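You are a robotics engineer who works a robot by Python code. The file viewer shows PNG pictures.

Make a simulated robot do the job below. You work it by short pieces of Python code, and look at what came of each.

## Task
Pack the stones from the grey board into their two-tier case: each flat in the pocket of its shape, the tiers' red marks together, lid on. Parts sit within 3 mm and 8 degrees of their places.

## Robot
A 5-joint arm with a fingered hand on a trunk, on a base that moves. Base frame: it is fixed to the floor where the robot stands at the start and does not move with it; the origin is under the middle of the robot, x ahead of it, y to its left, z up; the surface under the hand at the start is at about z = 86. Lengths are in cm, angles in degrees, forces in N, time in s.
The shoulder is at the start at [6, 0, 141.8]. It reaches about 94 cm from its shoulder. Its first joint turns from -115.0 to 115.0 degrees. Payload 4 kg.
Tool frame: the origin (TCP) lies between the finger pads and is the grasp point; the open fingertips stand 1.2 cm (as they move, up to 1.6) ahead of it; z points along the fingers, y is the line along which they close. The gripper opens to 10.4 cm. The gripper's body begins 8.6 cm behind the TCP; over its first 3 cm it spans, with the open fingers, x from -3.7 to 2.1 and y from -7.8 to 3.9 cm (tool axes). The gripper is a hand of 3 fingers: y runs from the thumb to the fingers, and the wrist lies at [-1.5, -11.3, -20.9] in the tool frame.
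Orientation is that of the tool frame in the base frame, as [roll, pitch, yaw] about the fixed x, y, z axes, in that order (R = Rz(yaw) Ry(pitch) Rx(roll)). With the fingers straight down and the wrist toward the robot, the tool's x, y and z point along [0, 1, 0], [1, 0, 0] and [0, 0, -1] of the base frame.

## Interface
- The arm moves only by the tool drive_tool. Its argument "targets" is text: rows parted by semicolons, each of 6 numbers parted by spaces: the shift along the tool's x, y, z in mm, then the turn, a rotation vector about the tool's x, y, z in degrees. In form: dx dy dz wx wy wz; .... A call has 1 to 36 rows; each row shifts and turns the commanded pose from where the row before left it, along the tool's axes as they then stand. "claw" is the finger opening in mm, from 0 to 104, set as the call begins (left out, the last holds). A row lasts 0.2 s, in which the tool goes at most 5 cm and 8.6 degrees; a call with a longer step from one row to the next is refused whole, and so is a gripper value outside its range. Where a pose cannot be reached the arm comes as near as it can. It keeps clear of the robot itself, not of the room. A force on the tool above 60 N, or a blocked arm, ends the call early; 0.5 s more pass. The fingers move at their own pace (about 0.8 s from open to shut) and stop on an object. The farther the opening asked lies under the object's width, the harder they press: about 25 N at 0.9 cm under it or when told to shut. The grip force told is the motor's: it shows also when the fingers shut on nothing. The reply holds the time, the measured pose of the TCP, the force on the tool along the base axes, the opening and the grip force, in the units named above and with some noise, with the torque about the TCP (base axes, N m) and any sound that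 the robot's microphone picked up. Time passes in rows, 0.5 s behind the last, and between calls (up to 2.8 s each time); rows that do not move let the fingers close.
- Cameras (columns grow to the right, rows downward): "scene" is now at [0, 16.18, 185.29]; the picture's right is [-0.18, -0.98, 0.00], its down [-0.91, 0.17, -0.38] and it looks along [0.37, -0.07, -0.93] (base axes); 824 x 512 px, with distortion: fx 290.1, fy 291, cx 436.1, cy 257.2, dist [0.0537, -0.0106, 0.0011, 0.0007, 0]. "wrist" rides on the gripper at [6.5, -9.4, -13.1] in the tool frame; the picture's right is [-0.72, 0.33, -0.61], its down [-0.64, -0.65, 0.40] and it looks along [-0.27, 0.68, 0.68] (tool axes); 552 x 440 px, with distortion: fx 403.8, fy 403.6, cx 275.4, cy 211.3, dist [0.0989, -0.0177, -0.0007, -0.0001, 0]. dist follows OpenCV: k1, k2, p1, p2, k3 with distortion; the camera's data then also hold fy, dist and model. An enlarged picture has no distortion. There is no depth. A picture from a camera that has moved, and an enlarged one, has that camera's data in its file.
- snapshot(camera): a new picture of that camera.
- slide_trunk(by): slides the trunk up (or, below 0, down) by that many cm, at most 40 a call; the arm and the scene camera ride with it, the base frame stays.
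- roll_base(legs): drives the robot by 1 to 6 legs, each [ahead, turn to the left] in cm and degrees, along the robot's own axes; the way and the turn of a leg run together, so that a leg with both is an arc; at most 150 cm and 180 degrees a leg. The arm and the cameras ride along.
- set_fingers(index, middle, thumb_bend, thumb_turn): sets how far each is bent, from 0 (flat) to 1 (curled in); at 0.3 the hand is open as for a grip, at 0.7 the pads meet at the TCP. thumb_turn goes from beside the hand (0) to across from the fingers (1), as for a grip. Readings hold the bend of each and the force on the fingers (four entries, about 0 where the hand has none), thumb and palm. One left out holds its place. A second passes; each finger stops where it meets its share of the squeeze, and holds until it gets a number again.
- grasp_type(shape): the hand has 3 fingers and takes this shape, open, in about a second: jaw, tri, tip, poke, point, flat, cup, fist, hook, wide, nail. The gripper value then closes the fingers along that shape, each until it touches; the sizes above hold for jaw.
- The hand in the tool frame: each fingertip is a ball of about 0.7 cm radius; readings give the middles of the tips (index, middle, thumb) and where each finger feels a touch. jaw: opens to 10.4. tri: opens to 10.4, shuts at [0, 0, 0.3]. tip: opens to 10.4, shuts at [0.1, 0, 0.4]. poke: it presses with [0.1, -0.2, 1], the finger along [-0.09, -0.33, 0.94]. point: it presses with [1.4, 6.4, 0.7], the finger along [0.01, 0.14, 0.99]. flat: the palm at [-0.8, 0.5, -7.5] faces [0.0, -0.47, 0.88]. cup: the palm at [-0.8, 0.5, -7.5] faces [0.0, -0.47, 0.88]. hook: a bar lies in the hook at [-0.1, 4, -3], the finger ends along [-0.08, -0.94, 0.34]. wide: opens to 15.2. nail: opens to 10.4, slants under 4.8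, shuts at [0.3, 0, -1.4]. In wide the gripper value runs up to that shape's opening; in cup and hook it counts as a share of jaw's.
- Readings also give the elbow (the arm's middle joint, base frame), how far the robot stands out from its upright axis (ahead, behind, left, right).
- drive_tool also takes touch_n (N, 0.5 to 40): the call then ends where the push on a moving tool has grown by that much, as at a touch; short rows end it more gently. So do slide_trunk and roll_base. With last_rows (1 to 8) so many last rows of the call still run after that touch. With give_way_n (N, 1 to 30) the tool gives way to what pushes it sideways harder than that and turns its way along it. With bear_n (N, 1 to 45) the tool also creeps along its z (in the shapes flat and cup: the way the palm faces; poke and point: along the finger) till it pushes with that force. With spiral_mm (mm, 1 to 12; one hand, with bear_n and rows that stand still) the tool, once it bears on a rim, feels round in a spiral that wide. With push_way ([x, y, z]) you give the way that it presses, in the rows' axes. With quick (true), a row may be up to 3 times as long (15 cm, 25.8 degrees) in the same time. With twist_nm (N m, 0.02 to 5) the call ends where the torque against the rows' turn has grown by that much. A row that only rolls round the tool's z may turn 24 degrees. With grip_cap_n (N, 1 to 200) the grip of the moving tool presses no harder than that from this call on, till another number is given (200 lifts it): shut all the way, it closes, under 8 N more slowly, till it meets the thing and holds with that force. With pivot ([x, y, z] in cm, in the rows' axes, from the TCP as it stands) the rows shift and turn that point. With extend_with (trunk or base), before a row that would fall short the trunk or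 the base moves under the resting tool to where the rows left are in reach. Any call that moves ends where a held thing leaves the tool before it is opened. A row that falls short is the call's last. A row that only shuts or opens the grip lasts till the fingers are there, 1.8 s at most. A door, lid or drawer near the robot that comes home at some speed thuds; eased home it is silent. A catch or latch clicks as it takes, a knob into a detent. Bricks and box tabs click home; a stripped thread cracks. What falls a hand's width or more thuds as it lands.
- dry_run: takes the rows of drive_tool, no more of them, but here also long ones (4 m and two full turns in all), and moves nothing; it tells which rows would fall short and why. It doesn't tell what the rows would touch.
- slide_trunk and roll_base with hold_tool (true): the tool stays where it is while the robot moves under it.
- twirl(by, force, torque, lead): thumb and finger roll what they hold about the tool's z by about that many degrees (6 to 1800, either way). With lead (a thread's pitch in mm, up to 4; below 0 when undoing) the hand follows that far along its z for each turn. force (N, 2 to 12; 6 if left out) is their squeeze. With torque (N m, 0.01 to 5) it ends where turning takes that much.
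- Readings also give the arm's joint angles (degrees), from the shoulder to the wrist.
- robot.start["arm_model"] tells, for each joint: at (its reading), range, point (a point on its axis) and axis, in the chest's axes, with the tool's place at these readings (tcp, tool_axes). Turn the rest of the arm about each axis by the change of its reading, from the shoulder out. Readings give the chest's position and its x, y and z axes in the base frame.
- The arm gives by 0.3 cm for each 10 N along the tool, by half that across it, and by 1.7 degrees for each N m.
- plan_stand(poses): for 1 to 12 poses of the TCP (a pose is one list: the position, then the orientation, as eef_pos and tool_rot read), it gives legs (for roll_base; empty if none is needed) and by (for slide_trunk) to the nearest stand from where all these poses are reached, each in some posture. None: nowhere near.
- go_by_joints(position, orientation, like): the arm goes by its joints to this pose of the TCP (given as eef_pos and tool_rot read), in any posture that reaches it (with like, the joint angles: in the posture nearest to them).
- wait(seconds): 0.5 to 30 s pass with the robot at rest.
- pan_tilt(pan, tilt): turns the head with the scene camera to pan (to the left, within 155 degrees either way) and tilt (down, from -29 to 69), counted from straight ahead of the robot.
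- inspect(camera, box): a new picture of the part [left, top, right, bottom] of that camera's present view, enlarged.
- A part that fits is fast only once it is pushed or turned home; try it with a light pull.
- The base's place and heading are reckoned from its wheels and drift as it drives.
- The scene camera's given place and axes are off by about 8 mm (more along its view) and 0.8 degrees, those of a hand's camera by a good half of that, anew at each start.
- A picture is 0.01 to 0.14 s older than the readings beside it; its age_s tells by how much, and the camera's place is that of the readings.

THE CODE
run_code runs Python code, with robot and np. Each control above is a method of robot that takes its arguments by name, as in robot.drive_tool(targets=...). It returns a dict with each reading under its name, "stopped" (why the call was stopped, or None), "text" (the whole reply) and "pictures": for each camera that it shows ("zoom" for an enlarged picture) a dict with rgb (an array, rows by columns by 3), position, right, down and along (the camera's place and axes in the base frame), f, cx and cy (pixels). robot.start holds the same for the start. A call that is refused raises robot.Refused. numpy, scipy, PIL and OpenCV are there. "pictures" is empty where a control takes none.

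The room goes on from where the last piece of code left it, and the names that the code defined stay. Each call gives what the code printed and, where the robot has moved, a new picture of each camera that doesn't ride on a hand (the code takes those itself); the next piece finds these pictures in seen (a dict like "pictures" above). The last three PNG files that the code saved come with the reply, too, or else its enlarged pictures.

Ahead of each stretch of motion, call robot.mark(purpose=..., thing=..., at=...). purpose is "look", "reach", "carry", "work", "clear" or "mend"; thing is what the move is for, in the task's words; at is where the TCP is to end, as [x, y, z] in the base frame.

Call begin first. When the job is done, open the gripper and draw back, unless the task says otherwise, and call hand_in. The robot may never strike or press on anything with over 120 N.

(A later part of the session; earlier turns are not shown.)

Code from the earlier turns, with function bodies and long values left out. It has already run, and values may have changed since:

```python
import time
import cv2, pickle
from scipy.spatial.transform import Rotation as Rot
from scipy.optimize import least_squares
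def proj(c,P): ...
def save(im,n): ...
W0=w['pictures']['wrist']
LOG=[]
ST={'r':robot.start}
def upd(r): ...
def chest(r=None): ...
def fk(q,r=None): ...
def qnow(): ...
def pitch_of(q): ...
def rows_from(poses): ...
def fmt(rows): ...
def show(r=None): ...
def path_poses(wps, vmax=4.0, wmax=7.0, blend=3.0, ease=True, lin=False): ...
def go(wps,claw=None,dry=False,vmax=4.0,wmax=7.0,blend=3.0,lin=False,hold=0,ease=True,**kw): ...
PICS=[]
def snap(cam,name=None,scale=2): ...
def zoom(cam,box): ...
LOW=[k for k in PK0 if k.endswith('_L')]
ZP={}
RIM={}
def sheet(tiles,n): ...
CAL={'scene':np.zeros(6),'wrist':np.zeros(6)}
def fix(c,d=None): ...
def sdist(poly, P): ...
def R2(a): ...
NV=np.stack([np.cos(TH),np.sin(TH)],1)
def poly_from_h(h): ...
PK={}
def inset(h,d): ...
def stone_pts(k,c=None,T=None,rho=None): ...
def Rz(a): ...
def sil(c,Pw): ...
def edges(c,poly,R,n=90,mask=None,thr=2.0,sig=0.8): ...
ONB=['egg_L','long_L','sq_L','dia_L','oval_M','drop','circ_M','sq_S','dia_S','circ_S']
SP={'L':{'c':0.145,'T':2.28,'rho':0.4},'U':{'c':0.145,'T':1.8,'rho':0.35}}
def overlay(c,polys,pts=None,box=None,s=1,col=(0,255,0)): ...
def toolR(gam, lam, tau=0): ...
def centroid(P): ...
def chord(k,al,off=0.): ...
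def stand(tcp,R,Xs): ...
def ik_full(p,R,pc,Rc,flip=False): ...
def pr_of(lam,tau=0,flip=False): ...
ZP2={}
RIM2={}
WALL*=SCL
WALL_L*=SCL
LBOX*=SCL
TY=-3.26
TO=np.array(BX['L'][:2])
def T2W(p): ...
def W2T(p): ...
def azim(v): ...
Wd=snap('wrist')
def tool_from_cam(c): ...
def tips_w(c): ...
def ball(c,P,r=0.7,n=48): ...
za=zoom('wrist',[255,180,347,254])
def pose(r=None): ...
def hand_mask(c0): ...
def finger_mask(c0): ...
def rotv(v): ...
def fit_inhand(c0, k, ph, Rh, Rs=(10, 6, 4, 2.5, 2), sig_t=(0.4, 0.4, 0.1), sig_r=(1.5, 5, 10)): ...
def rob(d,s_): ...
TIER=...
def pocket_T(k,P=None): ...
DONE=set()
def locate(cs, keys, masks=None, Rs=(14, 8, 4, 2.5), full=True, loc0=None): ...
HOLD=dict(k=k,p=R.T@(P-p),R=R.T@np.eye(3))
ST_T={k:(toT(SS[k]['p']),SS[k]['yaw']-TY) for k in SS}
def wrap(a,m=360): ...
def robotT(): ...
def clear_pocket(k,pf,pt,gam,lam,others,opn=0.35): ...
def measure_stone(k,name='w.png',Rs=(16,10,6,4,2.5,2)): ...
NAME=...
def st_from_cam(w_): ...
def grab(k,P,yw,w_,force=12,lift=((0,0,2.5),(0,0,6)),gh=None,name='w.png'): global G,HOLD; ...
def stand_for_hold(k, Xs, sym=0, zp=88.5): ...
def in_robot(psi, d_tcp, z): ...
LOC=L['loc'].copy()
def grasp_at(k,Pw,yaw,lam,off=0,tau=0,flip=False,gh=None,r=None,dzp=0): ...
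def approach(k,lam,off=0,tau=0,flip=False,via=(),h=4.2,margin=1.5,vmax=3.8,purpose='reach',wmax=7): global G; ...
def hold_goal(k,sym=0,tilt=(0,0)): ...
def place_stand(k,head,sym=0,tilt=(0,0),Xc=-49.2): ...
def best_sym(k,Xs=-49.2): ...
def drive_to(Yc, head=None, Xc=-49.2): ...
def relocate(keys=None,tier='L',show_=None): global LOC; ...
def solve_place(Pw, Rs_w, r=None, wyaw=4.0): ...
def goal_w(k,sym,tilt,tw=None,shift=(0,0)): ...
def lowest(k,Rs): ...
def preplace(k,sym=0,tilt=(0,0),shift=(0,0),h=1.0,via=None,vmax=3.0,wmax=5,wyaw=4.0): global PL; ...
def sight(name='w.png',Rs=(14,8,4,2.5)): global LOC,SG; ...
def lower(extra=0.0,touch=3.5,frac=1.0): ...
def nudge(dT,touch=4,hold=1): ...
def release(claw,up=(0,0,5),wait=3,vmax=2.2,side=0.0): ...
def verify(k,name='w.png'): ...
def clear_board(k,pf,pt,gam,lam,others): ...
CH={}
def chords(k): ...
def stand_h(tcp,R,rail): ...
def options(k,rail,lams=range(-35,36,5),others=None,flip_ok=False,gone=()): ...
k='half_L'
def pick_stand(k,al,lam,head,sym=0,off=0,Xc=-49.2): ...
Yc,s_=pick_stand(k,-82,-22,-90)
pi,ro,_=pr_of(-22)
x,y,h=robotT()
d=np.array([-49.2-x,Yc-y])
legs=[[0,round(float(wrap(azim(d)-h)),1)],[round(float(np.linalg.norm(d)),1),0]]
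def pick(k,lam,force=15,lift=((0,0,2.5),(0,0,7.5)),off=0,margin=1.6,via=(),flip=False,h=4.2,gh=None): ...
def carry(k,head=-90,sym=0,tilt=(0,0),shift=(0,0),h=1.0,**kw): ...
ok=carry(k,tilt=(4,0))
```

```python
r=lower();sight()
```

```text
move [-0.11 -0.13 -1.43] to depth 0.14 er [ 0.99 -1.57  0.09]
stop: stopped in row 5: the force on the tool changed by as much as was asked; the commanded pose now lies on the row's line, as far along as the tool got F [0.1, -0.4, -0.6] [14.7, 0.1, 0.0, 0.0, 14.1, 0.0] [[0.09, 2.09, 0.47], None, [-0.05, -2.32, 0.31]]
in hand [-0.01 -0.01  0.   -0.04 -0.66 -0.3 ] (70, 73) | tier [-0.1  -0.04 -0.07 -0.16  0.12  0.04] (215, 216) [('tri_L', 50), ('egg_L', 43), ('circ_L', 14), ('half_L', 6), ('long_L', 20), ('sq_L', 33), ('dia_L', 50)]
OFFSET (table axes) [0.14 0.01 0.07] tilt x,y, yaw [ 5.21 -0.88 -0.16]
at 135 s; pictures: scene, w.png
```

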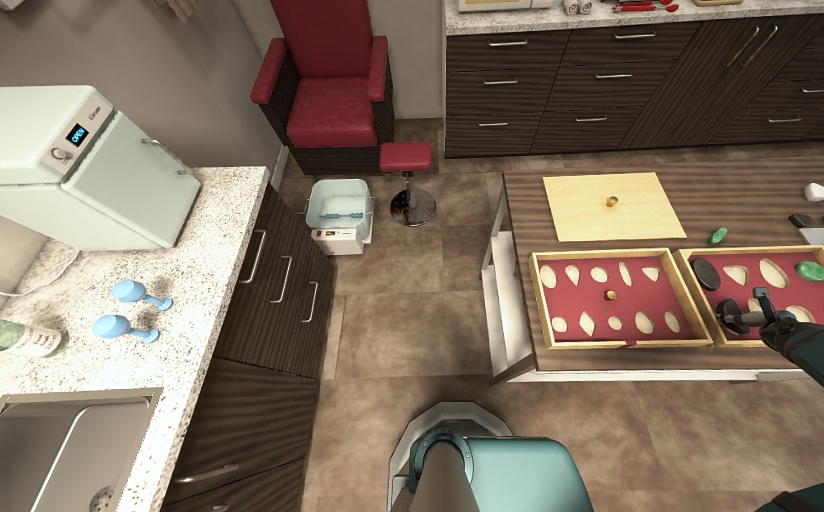

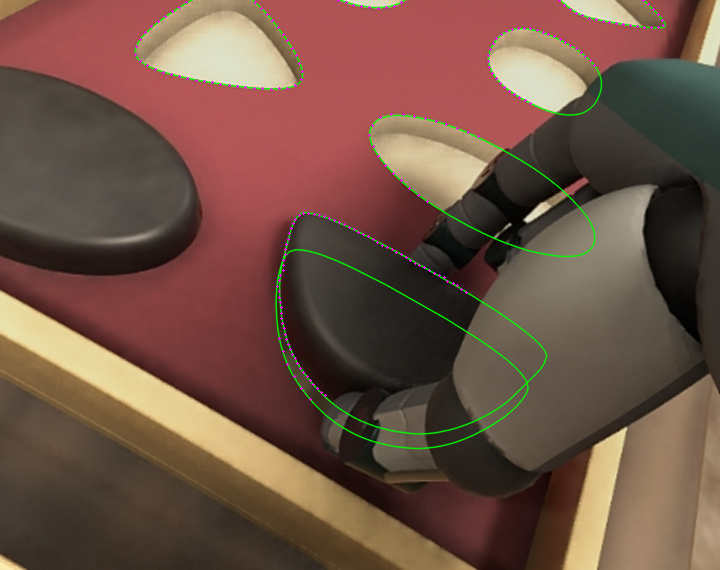

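```python
WP=[c for c in PICS if c['cam']=='wrist' and 'dist' in c]
print(len(WP))
OBS=[]
def add_obs(c0,loc):
    global LOC
    m=cv2.dilate(hand_mask(c0)|finger_mask(c0),np.ones((5,5),np.uint8));L=locate([fix(c0)],LOW,[m],loc0=loc)
    if L and L['n'][0]>24 and L['n'][0]>.85*L['n'][1]:
        ob=[(k_,e_[np.abs(sdist(proj(fix(c0),L['tw'](pocket_T(k_))),e_))<1]) for _,k_,e_ in L['ob']];OBS.append((c0,L['loc'],[o for o in ob if len(o[1])]));print(c0['id'] if 'id' in c0 else '-',c0['state']['time_s'],L['x'][3:],L['n'])
LOCS=[(0,77,np.array([*TO,TY])),(77,85,np.array([*TO,TY])+[-.2,1.1,1.4]),(85,101,np.array([*TO,TY])+[-.7,.4,1.1]),(101,128,LOC-[0.7,-.55,.55]),(128,200,LOC)]
for c0 in [W0]+WP:
    t=c0['state']['time_s'];add_obs(c0,[l for a_,b_,l in LOCS if a_<=t<b_][0])
def calres(x):
    dw=x[:6];zf_=x[6];sc=x[7];r=[(dw[:3]-CAL['wrist'][:3])/.3,(dw[3:]-CAL['wrist'][3:])/.3,[(zf_-87.74)/.2,(sc-1)/.004]]
    for i,(c0,loc,ob) in enumerate(OBS):
        y=x[8+6*i:14+6*i];c=fix(c0,dw);r.append(y/[1,1,1,.04,.06,.06]);pv=np.r_[loc[:2],88]
        for k_,e_ in ob:
            P=pocket_T(k_)[::2].copy();P[:,:2]*=sc;Q=np.c_[P[:,:2]@R2(loc[2]).T+loc[:2],np.full(len(P),zf_)];Q=(Q-pv)@rotv([y[4],y[5],y[2]]).T+pv+[y[0],y[1],y[3]]
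            r.append((sdist(proj(c,Q),e_)-0.1)/0.6)
    r.append((proj(fix(za,dw),tips_w(Wd)[0])-[223,221])/5)
    return np.concatenate(r)
from scipy.sparse import lil_matrix
x0=np.r_[CAL['wrist'],87.74,1,np.zeros(6*len(OBS))];t0=time.time()
sc_=least_squares(calres,x0,x_scale='jac',max_nfev=8);print(CAL['wrist'],sc_.x[:7],sc_.x[7],np.sqrt(np.diag(np.linalg.inv(sc_.jac.T@sc_.jac)))[:8],time.time()-t0)
print(sc_.x[8:].reshape(-1,6)[:,3:].T,calres(sc_.x)[-2:])
```

```text
33
- 0.0 [-0.03  0.01  0.12] (281, 282)
0 1.3 [ 0.07 -0.02 -0.05] (285, 285)
123 45.9 [-0.05  0.    0.01] (37, 38)
124 47.2 [-0.02  0.01 -0.01] (35, 36)
125 48.5 [-0.02  0.01 -0.02] (36, 39)
126 49.2 [-0.06  0.02 -0.01] (39, 41)
127 49.2 [-0.06  0.02 -0.01] (39, 41)
132 51.2 [ 0.04 -0.02 -0.  ] (39, 39)
133 53.7 [ 0.04 -0.02  0.  ] (35, 41)
139 77.4 [ 0.06 -0.   -0.03] (27, 27)
140 77.4 [ 0.06 -0.   -0.03] (27, 27)
148 94.9 [-0.09 -0.01  0.  ] (42, 42)
149 96.8 [0.02 0.05 0.06] (49, 49)
150 97.9 [-0.    0.02  0.05] (48, 48)
151 100.4 [ 0.01 -0.01  0.02] (43, 49)
156 127.2 [-0.06 -0.01  0.04] (61, 61)
159 134.0 [-0.06  0.04  0.07] (225, 225)
160 135.4 [-0.16  0.12  0.04] (215, 216)
[ 0.19  0.27 -0.06 -0.38 -0.32 -0.19] [ 0.23  0.38 -0.16 -0.23 -0.42 -0.23 87.66] 1.0059541094982876 [0.05 0.04 0.08 0.05 0.06 0.07 0.08 0.  ] 47.8335440158844
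[[-0.03  0.04 -0.02  0.01  0.02 -0.03 -0.02  0.06  0.04  0.03  0.03 -0.06  0.05  0.03  0.   -0.05 -0.01 -0.1 ]
 [ 0.02  0.01  0.    0.01  0.01  0.02  0.02 -0.02 -0.02 -0.   -0.   -0.02  0.01 -0.   -0.01  0.01 -0.02  0.06]
 [ 0.07 -0.06  0.   -0.02 -0.03 -0.02 -0.01 -0.02 -0.   -0.02 -0.02 -0.02  0.02  0.01  0.01  0.02  0.01 -0.02]] [0.27 0.2 ]
at 135 s; pictures: none, as the robot has not moved
```

```python
f_=1.005;CAL['wrist']=sc_.x[:6].copy()
for k_ in PK:
    PK[k_]['h']=PK[k_]['h']*f_;PK[k_]['c']=PK[k_]['c']*f_;PK[k_]['poly']=poly_from_h(PK[k_]['h'])
    PK[k_]['out']=inset(PK[k_]['h'],0.145);PK[k_]['hs']=(PK[k_]['out']@NV.T).max(0);PK[k_]['com']=centroid(PK[k_]['out'])
SP['L']['T']=2.27;SP['U']['T']=1.79;MOD={k_:stone_pts(k_) for k_ in PK};CH.clear()
WALL*=f_;WALL_L*=f_;LBOX*=f_;ZT=85.83;ZB=86.53
TIER['L'].update(zf=87.67,zt=89.92);TIER['U'].update(zf=87.49,zt=90.6,c=TIER['U']['c']*f_)
for k_ in ST_T:
    p_,y_=ST_T[k_];ST_T[k_]=(np.r_[p_[:2]*f_,ZB if k_ in ONB else ZT],y_)
OUTT={k_:PK[k_]['out']@R2(ST_T[k_][1]).T+ST_T[k_][0][:2] for k_ in PK}
# head camera: refit on the lower tier's rims (two trunk heights)
def sres(x):
    r=[(x[:3]-CAL['scene'][:3])/.4,(x[3:6]-CAL['scene'][3:])/.15,(x[6:9]-[TO[0]-.15,TO[1]+.03,TY+.1])/[.05,.05,.08],x[9:12]/.04]
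    for k_ in LOW:
        P=pocket_T(k_);Pw=np.c_[P[:,:2]@R2(x[8]).T+x[6:8],P[:,2]]
        r+=[rob(sdist(proj(fix(ZP[k_],x[:6]),Pw),RIM[k_][::4]),1)/1.5,rob(sdist(proj(fix(ZP2[k_],x[:6]+np.r_[x[9:12],0,0,0]),Pw),RIM2[k_][::2]),1)/1.5]
    return np.concatenate(r)
s3=least_squares(sres,np.r_[CAL['scene'],TO,TY,0,0,0],x_scale='jac',max_nfev=10);print(CAL['scene'],s3.x);CAL['scene']=s3.x[:6].copy()
def fit_inhand_again(k):
    (ph,Rh),x,poly,e,n=fit_inhand(snap('wrist'),k,HOLD['p'],HOLD['R'],sig_t=(.3,.3,.2),sig_r=(1.5,4,5));print(x,n);HOLD.update(p=ph,R=Rh)
fit_inhand_again(k);sight(name=None)
S=snap('scene');u,v=proj(fix(S),T2W([*PK[k]['c'],88]));z_=zoom('scene',[u-45,v-28,u+45,v+28]);save(z_['rgb'],'a.png')
```

```text
[-0.16  0.37  0.77 -0.4  -0.66  0.99] [-0.12  0.53  0.35 -0.43 -0.67  0.92 53.59  8.76 -3.18  0.02  0.02  0.04]
[ 0.01 -0.03 -0.07 -0.18 -0.67 -0.46] (68, 72)
in hand [-0.01  0.   -0.   -0.06 -0.4  -0.35] (69, 71) | tier [ 0.02  0.    0.1  -0.1   0.05 -0.02] (215, 215) [('tri_L', 50), ('egg_L', 43), ('circ_L', 14), ('half_L', 6), ('long_L', 20), ('sq_L', 33), ('dia_L', 49)]
OFFSET (table axes) [ 0.15 -0.01  0.04] tilt x,y, yaw [ 5.38  0.26 -1.02]
at 135 s; pictures: a.png
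```

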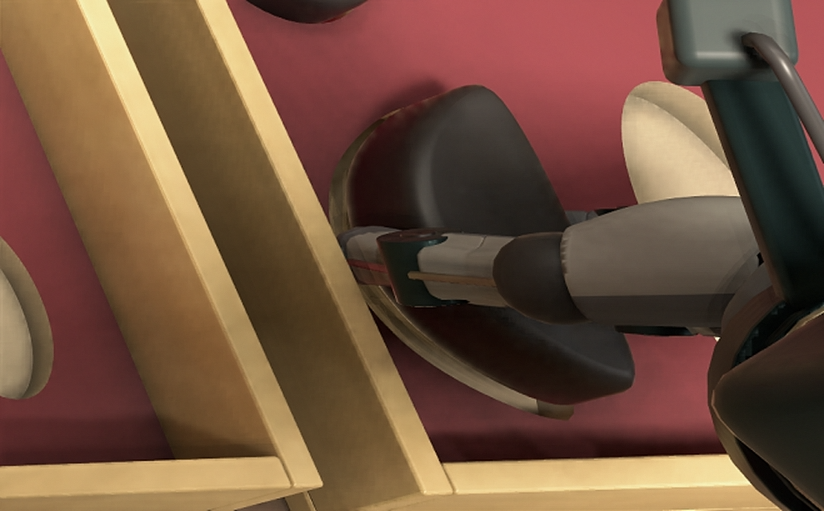

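```python
def hand_mask_any(c,w_):
    # the hand as capsules, seen by camera c (already corrected); w_: wrist picture that gives the tool pose
    p,R=tool_from_cam(w_);T=np.array(w_['state']['fingertips']);m=np.zeros(c['rgb'].shape[:2],np.uint8)
    def cap(*bs):
        P=np.vstack([ball(c,p+R@np.array(b_[:3]),b_[3],16) for b_ in bs]);cv2.fillConvexPoly(m,np.round(cv2.convexHull(np.clip(P,-3000,3000).astype(np.float32))[:,0]).astype(np.int32),1)
    cap([*T[2],1.1],[*(T[2]+[0,-.65,-2.06]),1.35]);cap([*(T[2]+[0,-.65,-2.06]),1.35],[0,-4.3,-4.8,1.7]);cap([0,-4.3,-4.8,1.7],[0,-4.3,-8.5,2.7])
    cap([*T[0],.95],[*(T[0]+[0,1.1,-3.2]),1.15]);cap([*(T[0]+[0,1.1,-3.2]),1.15],[0.3,3,-7,1.4]);cap([-.9,2.5,-3.2,1.2],[-.9,0,-3.2,1.2],[-.9,2.5,-7,1.3])
    cap([-.8,1.5,-8.5,2.8],[-.8,-5,-10.5,3.2],[-1.5,-7,-15,4.2]);cap([-1.5,-7,-15,4.2],[-1.5,-11.3,-20.9,5]);cap([6.5,-9.4,-13.1,2.3],[0,-8,-16,2])
    return m
def sight(name='w.png',Rs=(14,8,4,2.5),scene=True):
    global SG,LOC
    k=PL['k'];w_=snap('wrist');(ph,Rh),x,poly,e,n=fit_inhand(w_,k,HOLD['p'],HOLD['R'],sig_t=(.2,.2,.06),sig_r=(1,3,5))
    hm=hand_mask(w_);m=hm|finger_mask(w_);cv2.fillConvexPoly(m,np.round(poly).astype(np.int32),1);m=cv2.dilate(m,np.ones((5,5),np.uint8));c=fix(w_)
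    keys=[j for j in PK if PK[j]['tier']==PK[k]['tier']];L=locate([c],keys,[m],Rs=Rs);p,R=tool_from_cam(w_);tl=[];note=''
    # rigid map of the wrist camera's tier fit
    def frame(tw): A=tw(np.array([[0,0,88.],[1,0,88],[0,1,88],[0,0,89]]));M=(A[1:]-A[0]).T;return A[0]-M@[0,0,88],M
    ow,Mw=frame(L['tw'])
    if scene:
        S=snap('scene');u,v=proj(fix(S),p);z_=fix(zoom('scene',[max(0,u-70),max(0,v-44),min(823,u+70),min(511,v+44)]));ms=hand_mask_any(z_,w_)
        m2=ms.copy();cv2.fillConvexPoly(m2,np.round(sil(z_,(MOD[k]@Rh.T+ph)@R.T+p)).astype(np.int32),1)
        Ls=locate([z_],keys,[cv2.dilate(m2,np.ones((9,9),np.uint8))],Rs=(16,8,4,2.5),loc0=L['loc'])
        if Ls and Ls['n'][0]>30 and Ls['n'][0]>.75*Ls['n'][1]:
            os_,Ms=frame(Ls['tw']);p0,R0_=HOLD['p'],HOLD['R'];T=np.array(w_['state']['fingertips']);pv=(T[0]+T[2])/2
            nn=R0_[:,2];yv=np.array([0,1,0.])-nn*nn[1];yv/=np.linalg.norm(yv);A=np.stack([np.cross(yv,nn),yv,nn],1)
            def ps(x): Q=rotv(A@x[3:6]);return pv+Q@(p0-pv)+A@x[:3],Q@R0_
            def Pw_(x): a_,b_=ps(x);return (MOD[k]@b_.T+a_)@R.T+p
            mkw=lambda x:sil(c,Pw_(x));mks=lambda x:sil(z_,(Pw_(x)-ow+x[6:9])@Mw@Ms.T+os_)
            x=np.r_[x,0,0,0];sg=np.array([.2,.2,.08,1,3,5,.04,.04,.06])
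            for Rr in (8,5,3,2):
                e=edges(c,mkw(x),max(2,Rr*.6),n=140,mask=hm,thr=1.5,sig=.7);e2=edges(z_,mks(x),Rr,n=120,mask=ms,thr=1.2,sig=.9)
                if len(e2)<8: break
                x=least_squares(lambda x:np.r_[rob(sdist(mkw(x),e),max(.5,Rr/6))/1.2,rob(sdist(mks(x),e2),Rr/4)/1.2,x/sg],x,x_scale=[1,1,1,20,20,20,1,1,1]).x
            if len(e2)>=8:
                ph,Rh=ps(x);poly=mkw(x);d2=np.abs(sdist(mks(x),e2));n=(int((np.abs(sdist(poly,e))<1).sum()),len(e));note='head %d/%d rims %s'%((d2<1).sum(),len(d2),Ls['n'])
                u,v=mks(x).mean(0);tl=[overlay(z_,[mks(x),proj(z_,Ls['tw'](pocket_T(k)))],e2,s=1.4,box=(u-170,v-170,u+170,v+170))]
        else: note='head view not used'
    HOLD.update(p=ph,R=Rh)
    Pw,Rs_=goal_w(k,PL['sym'],(0,0),L['tw']);sw=p+R@ph;er=np.degrees(Rot.from_matrix(R@Rh@Rs_.T).as_rotvec());off=sw-Pw
    if len(x)>6: off=off+x[6:9]*.5
    print('in hand',x,n,note,'| tier',L['x'],L['n']);print('OFFSET (table axes)',Rz(-LOC[2])@off,'tilt x,y, yaw',Rz(-LOC[2])@er)
    SG=dict(w=w_,L=L,p=p,R=R,sw=sw,Pw=Pw,off=Rz(-LOC[2])@off,er=Rz(-LOC[2])@er,bias=off-(sw-Pw));LOC=L['loc'].copy()
    if name: save(sheet([overlay(c,[poly]+[proj(c,L['tw'](pocket_T(j))) for j in set([k]+[o[1] for o in L['ob']])],e,s=1.5,box=(70,120,400,440))]+tl,1+len(tl)),name)
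    return SG
t0=time.time();sight();print(time.time()-t0)
```

```text
in hand [-0.01  0.03 -0.03  0.1   0.58  0.57  0.05  0.01  0.01] (69, 72) head 70/72 rims (64, 64) | tier [ 0.   -0.    0.01 -0.1   0.05 -0.03] (216, 216)
OFFSET (table axes) [ 0.19 -0.03  0.01] tilt x,y, yaw [ 5.33 -0.37 -0.49]
8.944308042526245
at 135 s; pictures: w.png
```

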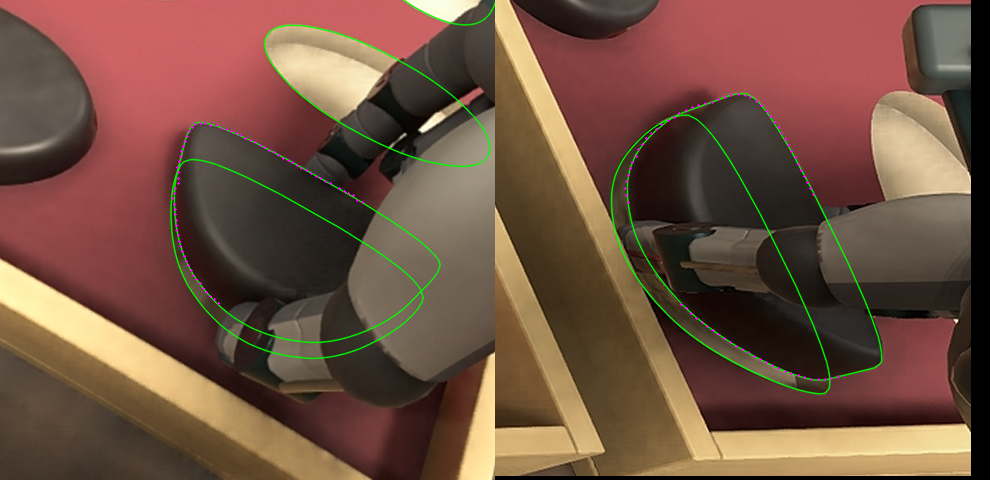

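```python
def nudge(dT,touch=4,hold=1,first=0.0):
    d=Rz(LOC[2])@np.array(dT,float);p,_=pose();q=qnow()
    ps,qs,e=path_poses([(p+[d[0],d[1],first],pitch_of(q),q[6])]+([(p+d,pitch_of(q),q[6])] if abs(d[2]-first)>0.02 else []),0.3,2,0,False,True);ps[0]=(p,fk(q)[1])
    r=upd(robot.drive_tool(targets=fmt(rows_from(ps)+[np.zeros(6)]*hold),touch_n=touch));print('stop:',r['stopped'] and r['stopped'][:20],'F',r['contact_force'],r['finger forces']);return r
nudge([-0.19,0.02,-0.2],first=0.03);sight()
```

```text
stop: None F [2.1, 0.1, 2.3] [17.8, 0.0, 0.0, 0.1, 13.9, 0.0]
in hand [-0.03  0.01 -0.02  0.05 -0.07 -0.16  0.05  0.01  0.02] (71, 73) head 67/72 rims (64, 64) | tier [ 0.08  0.06 -0.04  0.03  0.   -0.05] (218, 218)
OFFSET (table axes) [ 0.08  0.   -0.03] tilt x,y, yaw [ 5.07 -0.4  -0.6 ]
at 136 s; pictures: scene, w.png
```

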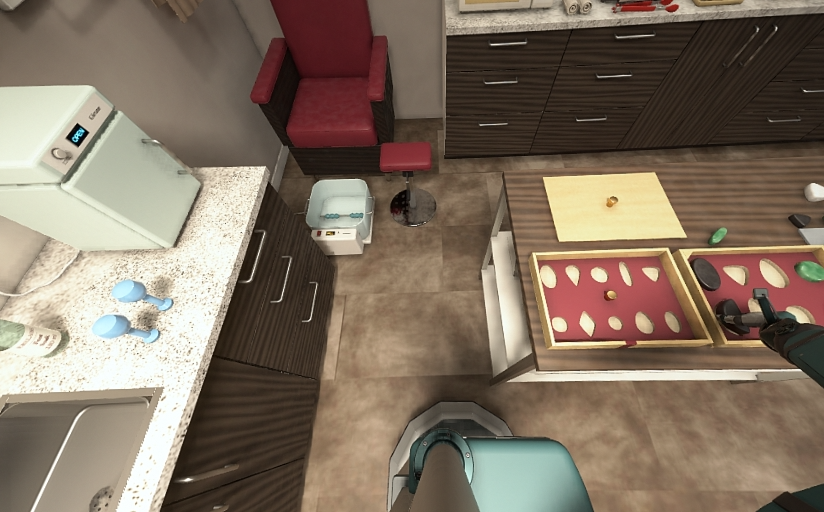

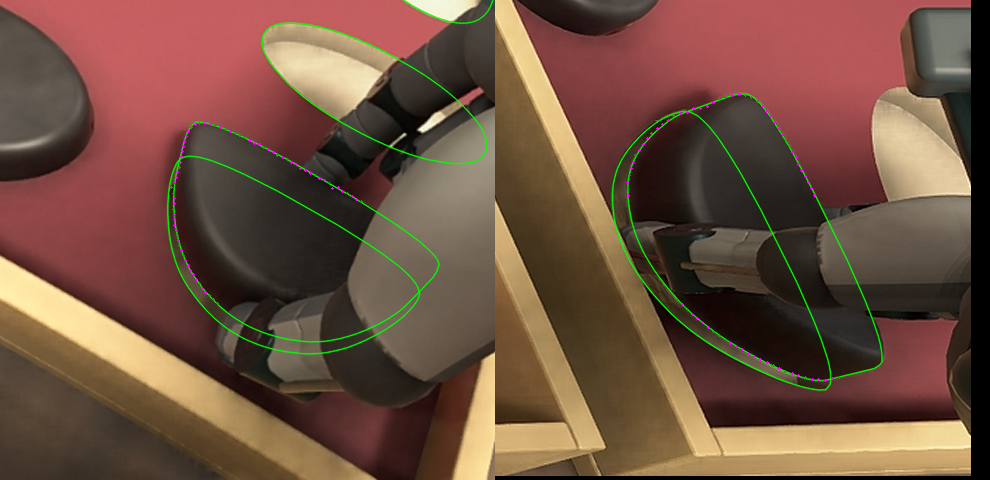

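```python
r=release(52,side=0.15,up=(0,0,5));x=verify(k)
```

```text
F [0.2, -0.2, 0.4] 5.21 [0.0, 0.1, 0.0, 0.0, 0.0, 0.1]
seat half_L dxyz [0.02 0.08 0.01] yaw,tilt [ 1.04 -0.19 -1.28] (54, 54) [(array([-0.05,  0.03,  0.01,  0.07]), (226, 238))]
at 139 s; pictures: scene, w.png
```

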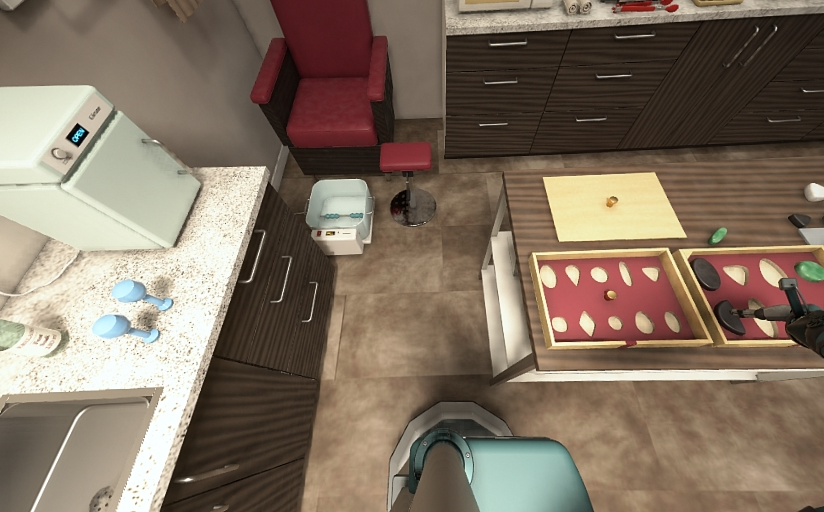

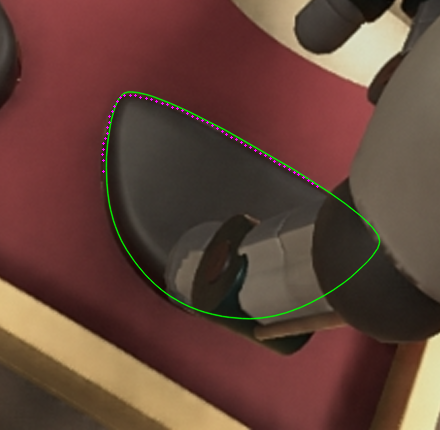

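```python
DONE.add('half_L');k='dia_L'
for al,lam in ((-51,-15),(-54,-17),(-57,-20),(-57,-25),(-54,-22)):
    (pf,df),(pt,dt)=chord(k,al);print(al,lam,round(df),np.round(clear_pocket(k,PK[k]['c']+pf,PK[k]['c']+pt,al,lam,list(DONE),0.2),2),np.round(pick_stand(k,al,lam,-90)[1]),np.round(stand([*PK[k]['c'],88.5],toolR(al,lam),-49.2)))
def grab(k,P,yw,w_,force=15,lift=((0,0,2.5),(0,0,6)),gh=None,name='w.png',Rs0=None):
    global HOLD,G
    gh=gh or (1.58 if k in LOW else 1.25)
    g=grasp_at(k,P,yw,G['lam'],G['off'],G['tau'],G['flip'],gh=gh,r=st_from_cam(w_));G.update(g)
    pt_,Rt=tool_from_cam(w_);d=g['tp']-pt_;p,_=pose();q=qnow()
    ps,qs,e=path_poses([(p+[d[0],d[1],d[2]+2.0],g['pi'],g['ro']),(p+d+[0,0,0.05],g['pi'],g['ro'])],1.2,7,1,True,True);ps[0]=(p,fk(q)[1])
    r=upd(robot.drive_tool(targets=fmt(rows_from(ps)),touch_n=4))
    if r['stopped']: print('STOPPED',r['stopped']);show();print(r.get('touch'));snap('wrist',name);return False
    w0=snap('wrist');pt_,Rt=tool_from_cam(w0);er=g['tp']-(pt_+pose()[0])/2;cor=np.where(np.abs(er)>0.07,er,0);print('descent error',-er)
    r=upd(robot.drive_tool(targets=fmt([np.r_[Rt.T@cor*10,0,0,0]]+[np.zeros(6)]*(5 if cor.any() else 0)),claw=0,grip_cap_n=force))
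    w1=snap('wrist');pt_,Rt=tool_from_cam(w1);print('closed',r['gripper_width'],r['finger forces'][::4],r.get('touch'),'tcp err',pt_-g['tp'],'F',r['contact_force'])
    if r['gripper_width']<g['wd']-1.3: print('GRIP NARROW');snap('wrist',name);return False
    HOLD=dict(k=k,p=Rt.T@(P-pt_),R=Rt.T@(Rz(yw) if Rs0 is None else Rs0),pi=g['pi'],ro=g['ro'],wd=g['wd'])
    (ph,Rh),x,poly,e,n=fit_inhand(w1,k,HOLD['p'],HOLD['R'],sig_t=(.4,.4,.06),sig_r=(.5,.5,10));print('shift on closing',x,n);HOLD.update(p=ph,R=Rh)
    robot.mark(purpose='carry',thing=NAME[k],at=[float(v) for v in T2W(pocket_T(k,np.zeros((1,2)))[0])+[0,0,1.3]])
    p,_=pose();r=go([(p+np.array(l),g['pi'],g['ro']) for l in lift],vmax=2.5,blend=2,wmax=5)
    w2_=snap('wrist');(ph,Rh),x,poly,e,n=fit_inhand(w2_,k,HOLD['p'],HOLD['R']);print('shift on lifting',x,n,r['gripper_width'],r['finger forces'][::4]);HOLD.update(p=ph,R=Rh)
    if name: save(overlay(w2_,[poly],e,s=1.3,box=(90,130,440,440)),name)
    return not r['stopped']
def lower(extra=0.0,touch=3.5):
    k=PL['k'];w_=SG['w'];r_=st_from_cam(w_);Pw,Rs=goal_w(k,PL['sym'],PL['tilt'],SG['L']['tw'],PL['shift']);Pw=Pw-SG['bias']
    s_=solve_place(Pw,Rs,r_,PL['wyaw']);tips=s_['tp']+np.array(w_['state']['fingertips'])[[0,2]]@s_['R'].T
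    dz=Pw[2]+max(1.0-tips[0,2],1.06-tips[1,2])+extra;dz=max(dz,-TIER[PK[k]['tier']]['depth']+0.1-lowest(k,Rs))
    d=s_['tp']+[0,0,dz]-SG['p'];p,_=pose();q=qnow();print('move',d,'to depth %.2f'%-dz,'er',s_['er'])
    pi0,ro0=pitch_of(q),q[6];h0=SG['sw'][2]+lowest(k,Rs)-Pw[2];wps=[]
    pc_,rc_,_=ik_full(SG['p'],SG['R'],*chest(r_));dpi,dro=wrap(s_['pi']-pc_),wrap(s_['ro']-rc_)
    if h0>0.4: wps.append((p+[d[0],d[1],-(h0-0.4)],pi0+dpi,ro0+dro))
    wps.append((p+d,pi0+dpi,ro0+dro))
    ps,qs,e=path_poses(wps,0.5,2,0.5,True,True);ps[0]=(p,fk(q)[1])
    r=upd(robot.drive_tool(targets=fmt(rows_from(ps)+[np.zeros(6)]),touch_n=touch));print('stop:',r['stopped'] and r['stopped'][:20],'F',r['contact_force'],r['finger forces'][::4]);return r
def goto_pick(k,al,lam,head=-90,off=0):
    Yc,s_=pick_stand(k,al,lam,head,off=off);print('stand',round(Yc,1),np.round(s_))
    robot.mark(purpose='reach',thing=NAME[k],at=[float(v) for v in T2W(ST_T[k][0])+[0,0,1.8]])
    drive_to(Yc,head);return relocate(tier='L' if k in LOW else 'U')
goto_pick(k,-54,-18)
ok=pick(k,-18,lift=((0,0,2.5),(0,0,7),(-16,22,7.5)));print(ok)
```

```text
-51 -15 -9 [0.15 6.2 ] [-37.  64.  -3.  50.] [-32.  36.  11.  50.]
-54 -17 -6 [0.03 6.38] [-38.  65.  -2.  50.] [-33.  36.  12.  50.]
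-57 -20 -4 [-0.1   6.56] [-38.  64.  -3.  49.] [-33.  36.  11.  49.]
-57 -25 -4 [-0.15  6.56] [-33.  58. -11.  46.] [-28.  32.   6.  46.]
-54 -22 -6 [-0.03  6.38] [-33.  59. -11.  48.] [-28.  33.   6.  48.]
stand 1.7 [-37.  63.  -4.  49.]
legs [[75.2, 2.6]]
base [-49.27   3.39 -88.37] None [] grip 5.21
relocate [0.3  2.21 0.79] (296, 324) [ 0.05  0.05 -0.01]
robot [-49.46   1.85 -89.15]
al -54 (-6, -6) wd 5.2 [-52.24  69.52   0.    57.88   0.    12.03  28.37] F [0.2, 0.3, -0.4] 6.66
stone [ 66.4  -37.    86.53] moved [0.12 0.33 0.  ] yaw -7.1 d -0.5 inliers 52 56
descent error [-0.05  0.09  0.12]
closed 4.47 [13.8, 13.9] [[0.17, 2.33, 0.44], None, [-0.01, -3.06, 0.3]] tcp err [ 0.03 -0.08 -0.02] F [-0.1, 0.2, -0.4]
shift on closing [ 0.2  -0.05  0.02  0.08  0.    1.4 ] (66, 67)
shift on lifting [-0.04 -0.06  0.02  0.15  2.4   0.83] (67, 67) 4.47 [13.7, 13.6]
True
at 152 s; pictures: scene, a.png, w.png
```

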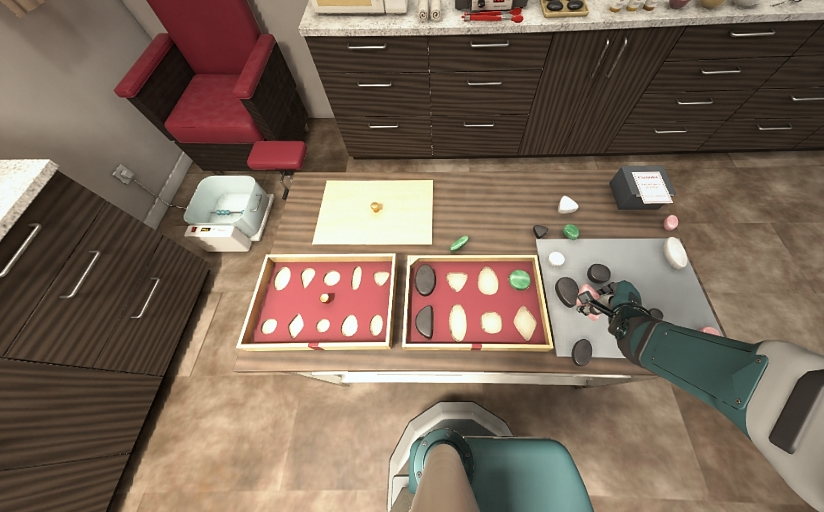

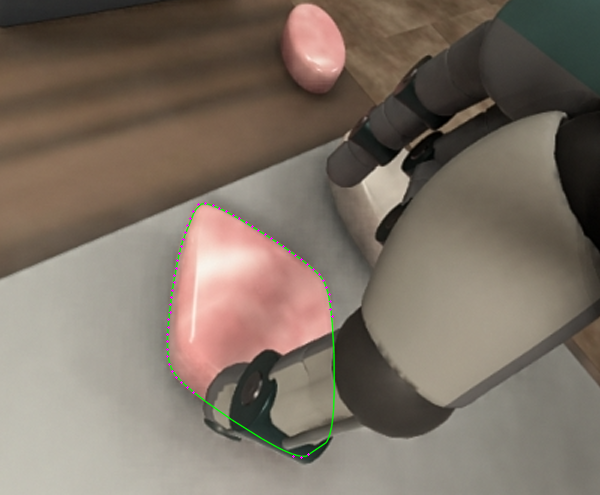

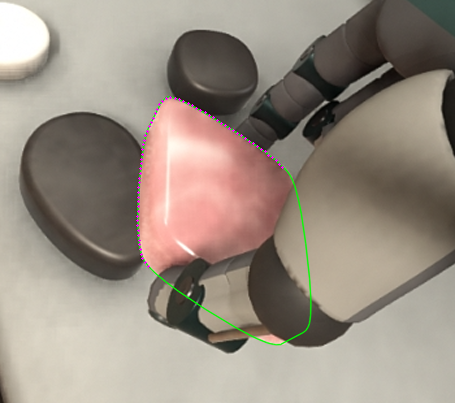

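```python
ok=carry(k,tilt=(-3,0))
```

```text
stand 24.8 [-39.  40.  19.  49.]
legs [[-23.0, -2.8]]
base [-49.42  24.41 -91.72] None [] grip 4.47
relocate [-0.02 -0.38  0.24] (267, 288) [ 0.04  0.02 -0.01]
robot [-49.31  24.99 -91.95]
plan q [-53.03  39.34   0.   119.44   0.   -20.21  21.35] orientation error [ 0.03 -0.02  0.  ] e 0.00
F [0.7, -0.7, -0.9] 4.47 [13.7, 0.1, 0.1, 0.1, 13.6, 0.1]
in hand [ 0.    0.01  0.   -0.04 -0.38  0.21  0.01  0.01 -0.01] (67, 67) head 18/18 rims (143, 146) | tier [ 0.16  0.1   0.1   0.01 -0.01 -0.03] (61, 67)
OFFSET (table axes) [ 0.   -0.3   1.09] tilt x,y, yaw [-3.2   0.37 -0.05]
at 156 s; pictures: scene, w.png
```

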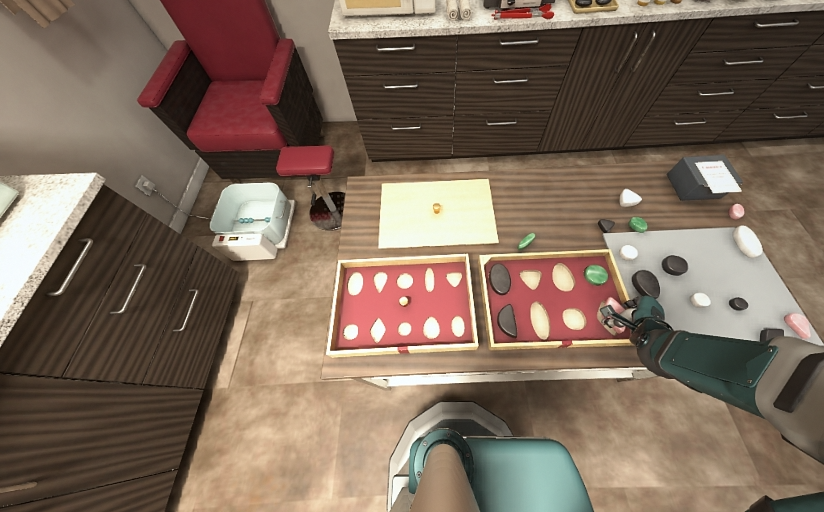

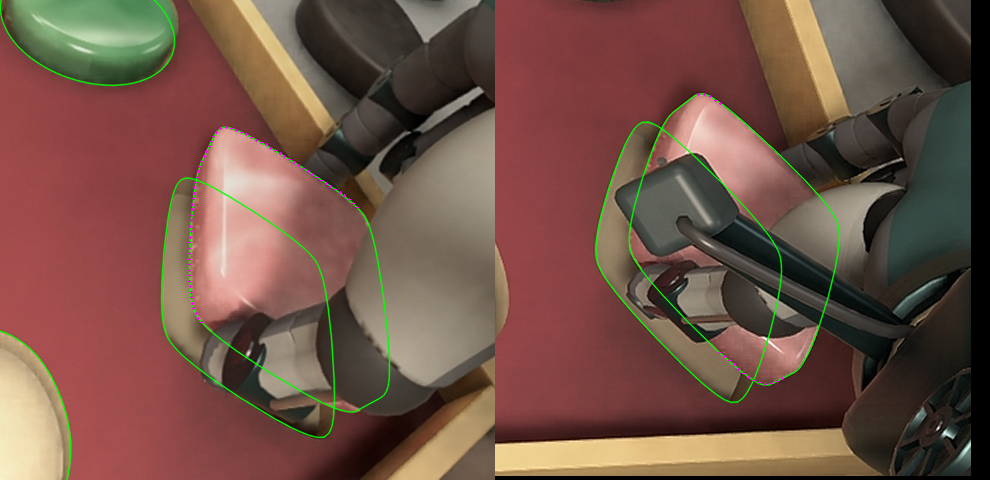

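```python
def gap():
    k=PL['k'];P=PK[k]['out']@R2(SG['er'][2]*(0 if k.startswith('circ') else 1)).T+R2(-TIER[PK[k]['tier']]['yaw'])@SG['off'][:2]
    return float((-sdist(PK[k]['poly'],P)).min())
def finish(side=0.0,up=(0,0,5),opn=0.8,do_lower=True):
    k=PL['k']
    if do_lower: lower();sight(name='a.png')
    print('gap %.2f'%gap())
    if gap()<0.045:
        if np.abs(SG['off'][:2]).max()>0.35 or (abs(SG['er'][2])>2.2 and not k.startswith(('circ','sq'))): print('CHECK');return False
        o=SG['off'];nudge([-o[0],-o[1],0.0],first=0.03);sight(name='a.png');print('gap %.2f'%gap())
        if gap()<0.01: print('CHECK');return False
    release(int(round((HOLD['wd']+opn)*10)),side=side,up=up);x=verify(k)
    if abs(x[2])<0.2 and np.abs(x[4:]).max()<3: DONE.add(k);print('DONE',len(DONE));return True
    print('NOT SEATED?');return False
finish(side=-0.15)
```

```text
move [-0.01  0.3  -1.44] to depth 0.36 er [-0.06  0.05 -0.  ]
stop: stopped in row 5: th F [0.0, -0.6, -1.8] [13.7, 13.6]
in hand [ 0.04  0.04 -0.03 -0.17 -0.09  0.11  0.02  0.02 -0.02] (66, 67) head 25/25 rims (147, 149) | tier [-0.1   0.16  0.04 -0.05  0.04  0.03] (52, 54)
OFFSET (table axes) [ 0.01  0.08 -0.26] tilt x,y, yaw [-2.81  0.45  0.16]
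gap 0.06
F [-0.4, 0.4, 0.1] 6.19 [0.0, 0.1, 0.0, 0.1, 0.1, 0.0]
seat dia_L dxyz [ 0.02 -0.01  0.01] yaw,tilt [0.4  1.61 0.45] (46, 50) [(array([-0.04, -0.07, -0.04, -0.01]), (53, 58))]
DONE 4
at 160 s; pictures: scene, a.png, w.png
```

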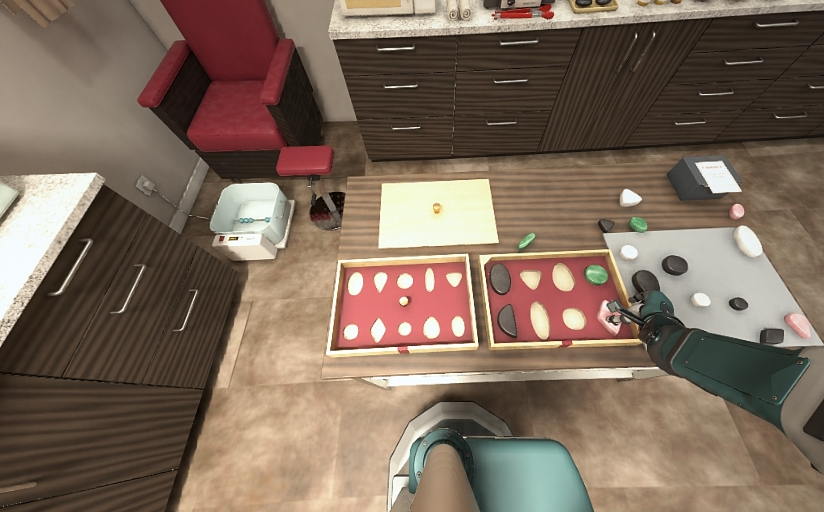

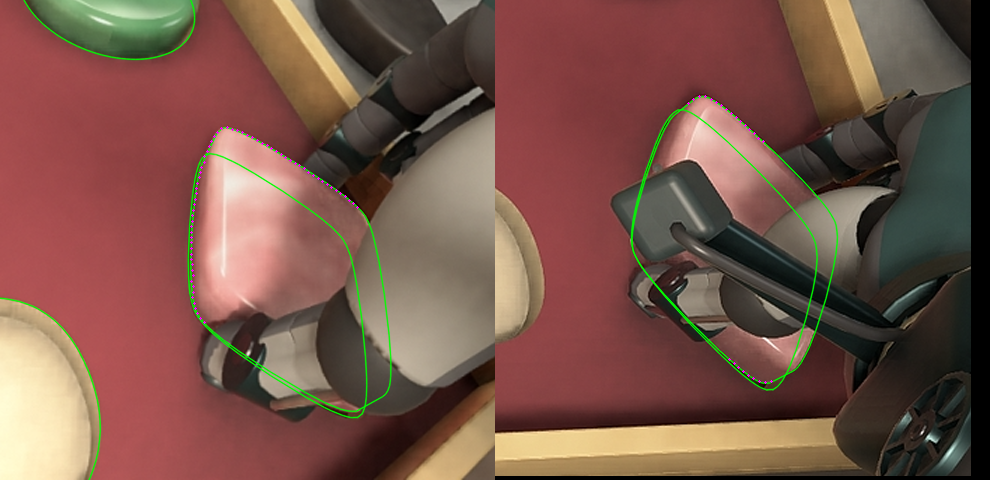

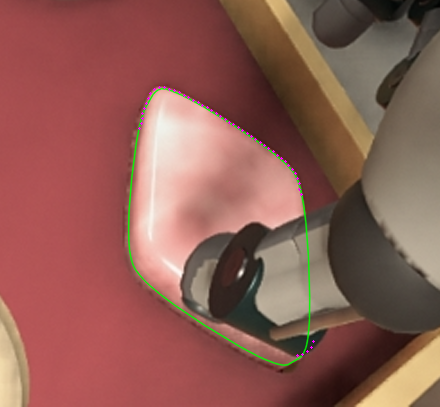

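```python
k='sq_L'
for lam in (-20,-14,-8):
    g=grasp_at(k,T2W(ST_T[k][0]),ST_T[k][1]+LOC[2],lam);print(lam,g['q'],round(g['al']),g['dev'],round(g['wd'],1),np.round(clear_pocket(k,PK[k]['c']+g['pf'],PK[k]['c']+g['pt'],g['al'],lam,list(DONE),0.4),2))
ok=pick(k,-14,lift=((0,0,2.5),(-2,3,6.5)))
if ok:
    ok=preplace(k,0,wyaw=1.5)
    if ok: sight()
```

```text
-20 [-46.83  71.5    0.    54.28   0.    12.85  31.17] -51 (-2, -2) 5.5 [1.37 2.78]
-14 [-47.13  73.11   0.    49.48   0.    18.2   22.51] -44 (0, 0) 5.5 [1.2  3.22]
-8 [-47.51  74.72   0.    45.15   0.    22.39  13.15] -36 (3, 3) 5.5 [1.03 3.73]
al -44 (0, 0) wd 5.5 [-47.13  73.11   0.    49.48   0.    18.2   22.51] F [-0.5, 0.0, 0.4] 7.25
stone [ 60.34 -23.56  86.53] moved [-0.32  0.13  0.  ] yaw -19.1 d 1.2 inliers 56 56
descent error [ 0.23 -0.22  0.17]
closed 4.8 [14.3, 13.7] [[0.02, 2.53, 0.45], None, [0.0, -2.98, 0.23]] tcp err [ 0.01  0.08 -0.08] F [1.0, -0.7, -0.9]
shift on closing [-0.12  0.04  0.04  0.1  -0.02 -0.16] (74, 76)
shift on lifting [ 0.01 -0.06 -0.   -0.15 -1.59  0.12] (73, 75) 4.68 [14.3, 14.3]
plan q [-61.1   35.68   0.   127.56   0.   -22.7   19.03] orientation error [-3.13  2.03 -1.24] e 0.00
F [-0.2, 0.5, -1.4] 4.67 [14.3, 0.0, 0.0, 0.1, 14.2, 0.0]
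in hand [-0.01 -0.01 -0.01 -0.06  0.18 -0.13  0.    0.01 -0.01] (76, 76) head 15/16 rims (161, 169) | tier [ 0.05 -0.17 -0.01 -0.05  0.07 -0.08] (126, 126)
OFFSET (table axes) [-0.01  0.02  1.12] tilt x,y, yaw [-3.17  1.82 -1.29]
at 171 s; pictures: scene, a.png, w.png
```

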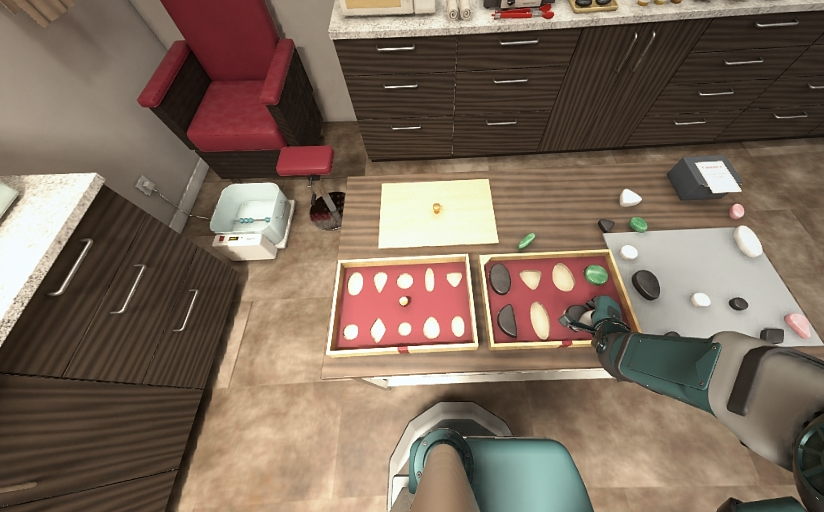

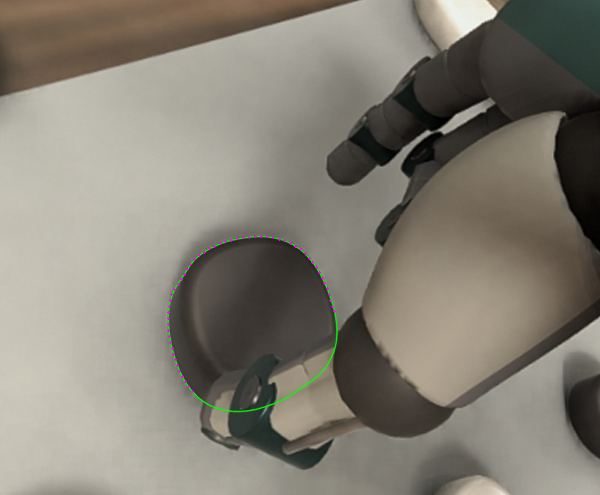

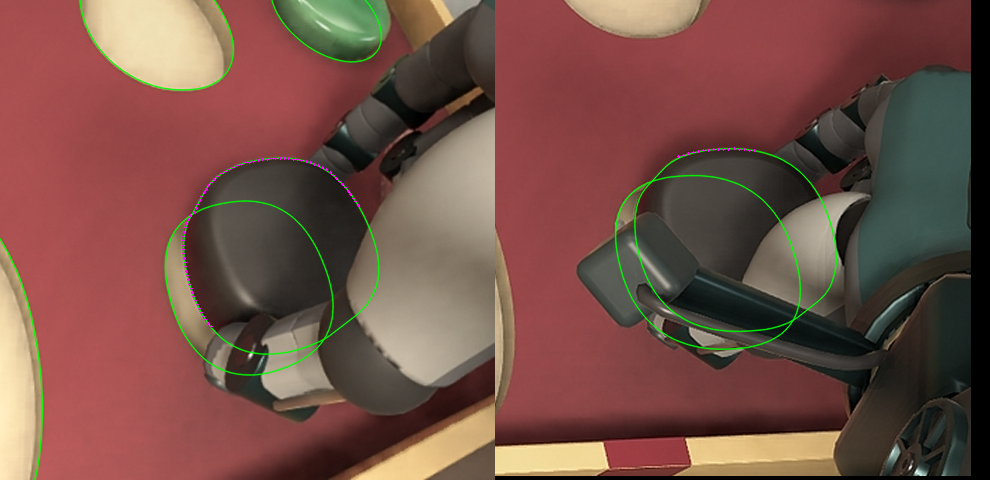

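```python
finish(opn=0.6)
```

```text
move [ 0.01 -0.02 -1.57] to depth 0.45 er [-3.14  2.04 -1.24]
stop: stopped in row 6: th F [0.1, -0.2, -1.9] [14.3, 14.3]
in hand [-0.    0.   -0.    0.03 -0.46  0.32  0.    0.01 -0.01] (74, 76) head 18/18 rims (152, 159) | tier [-0.04  0.08 -0.08 -0.04  0.08 -0.08] (123, 123)
OFFSET (table axes) [-0.07 -0.02 -0.27] tilt x,y, yaw [-3.47  2.24 -1.02]
gap 0.06
F [0.3, 1.1, 0.1] 6.49 [0.1, 0.0, 0.1, 0.0, 0.0, 0.1]
seat sq_L dxyz [-0.12 -0.05  0.11] yaw,tilt [-0.99 -0.62 -0.49] (55, 55) [(array([ 0.11, -0.06,  0.07, -0.01]), (122, 126))]
DONE 5
at 175 s; pictures: scene, a.png, w.png
```

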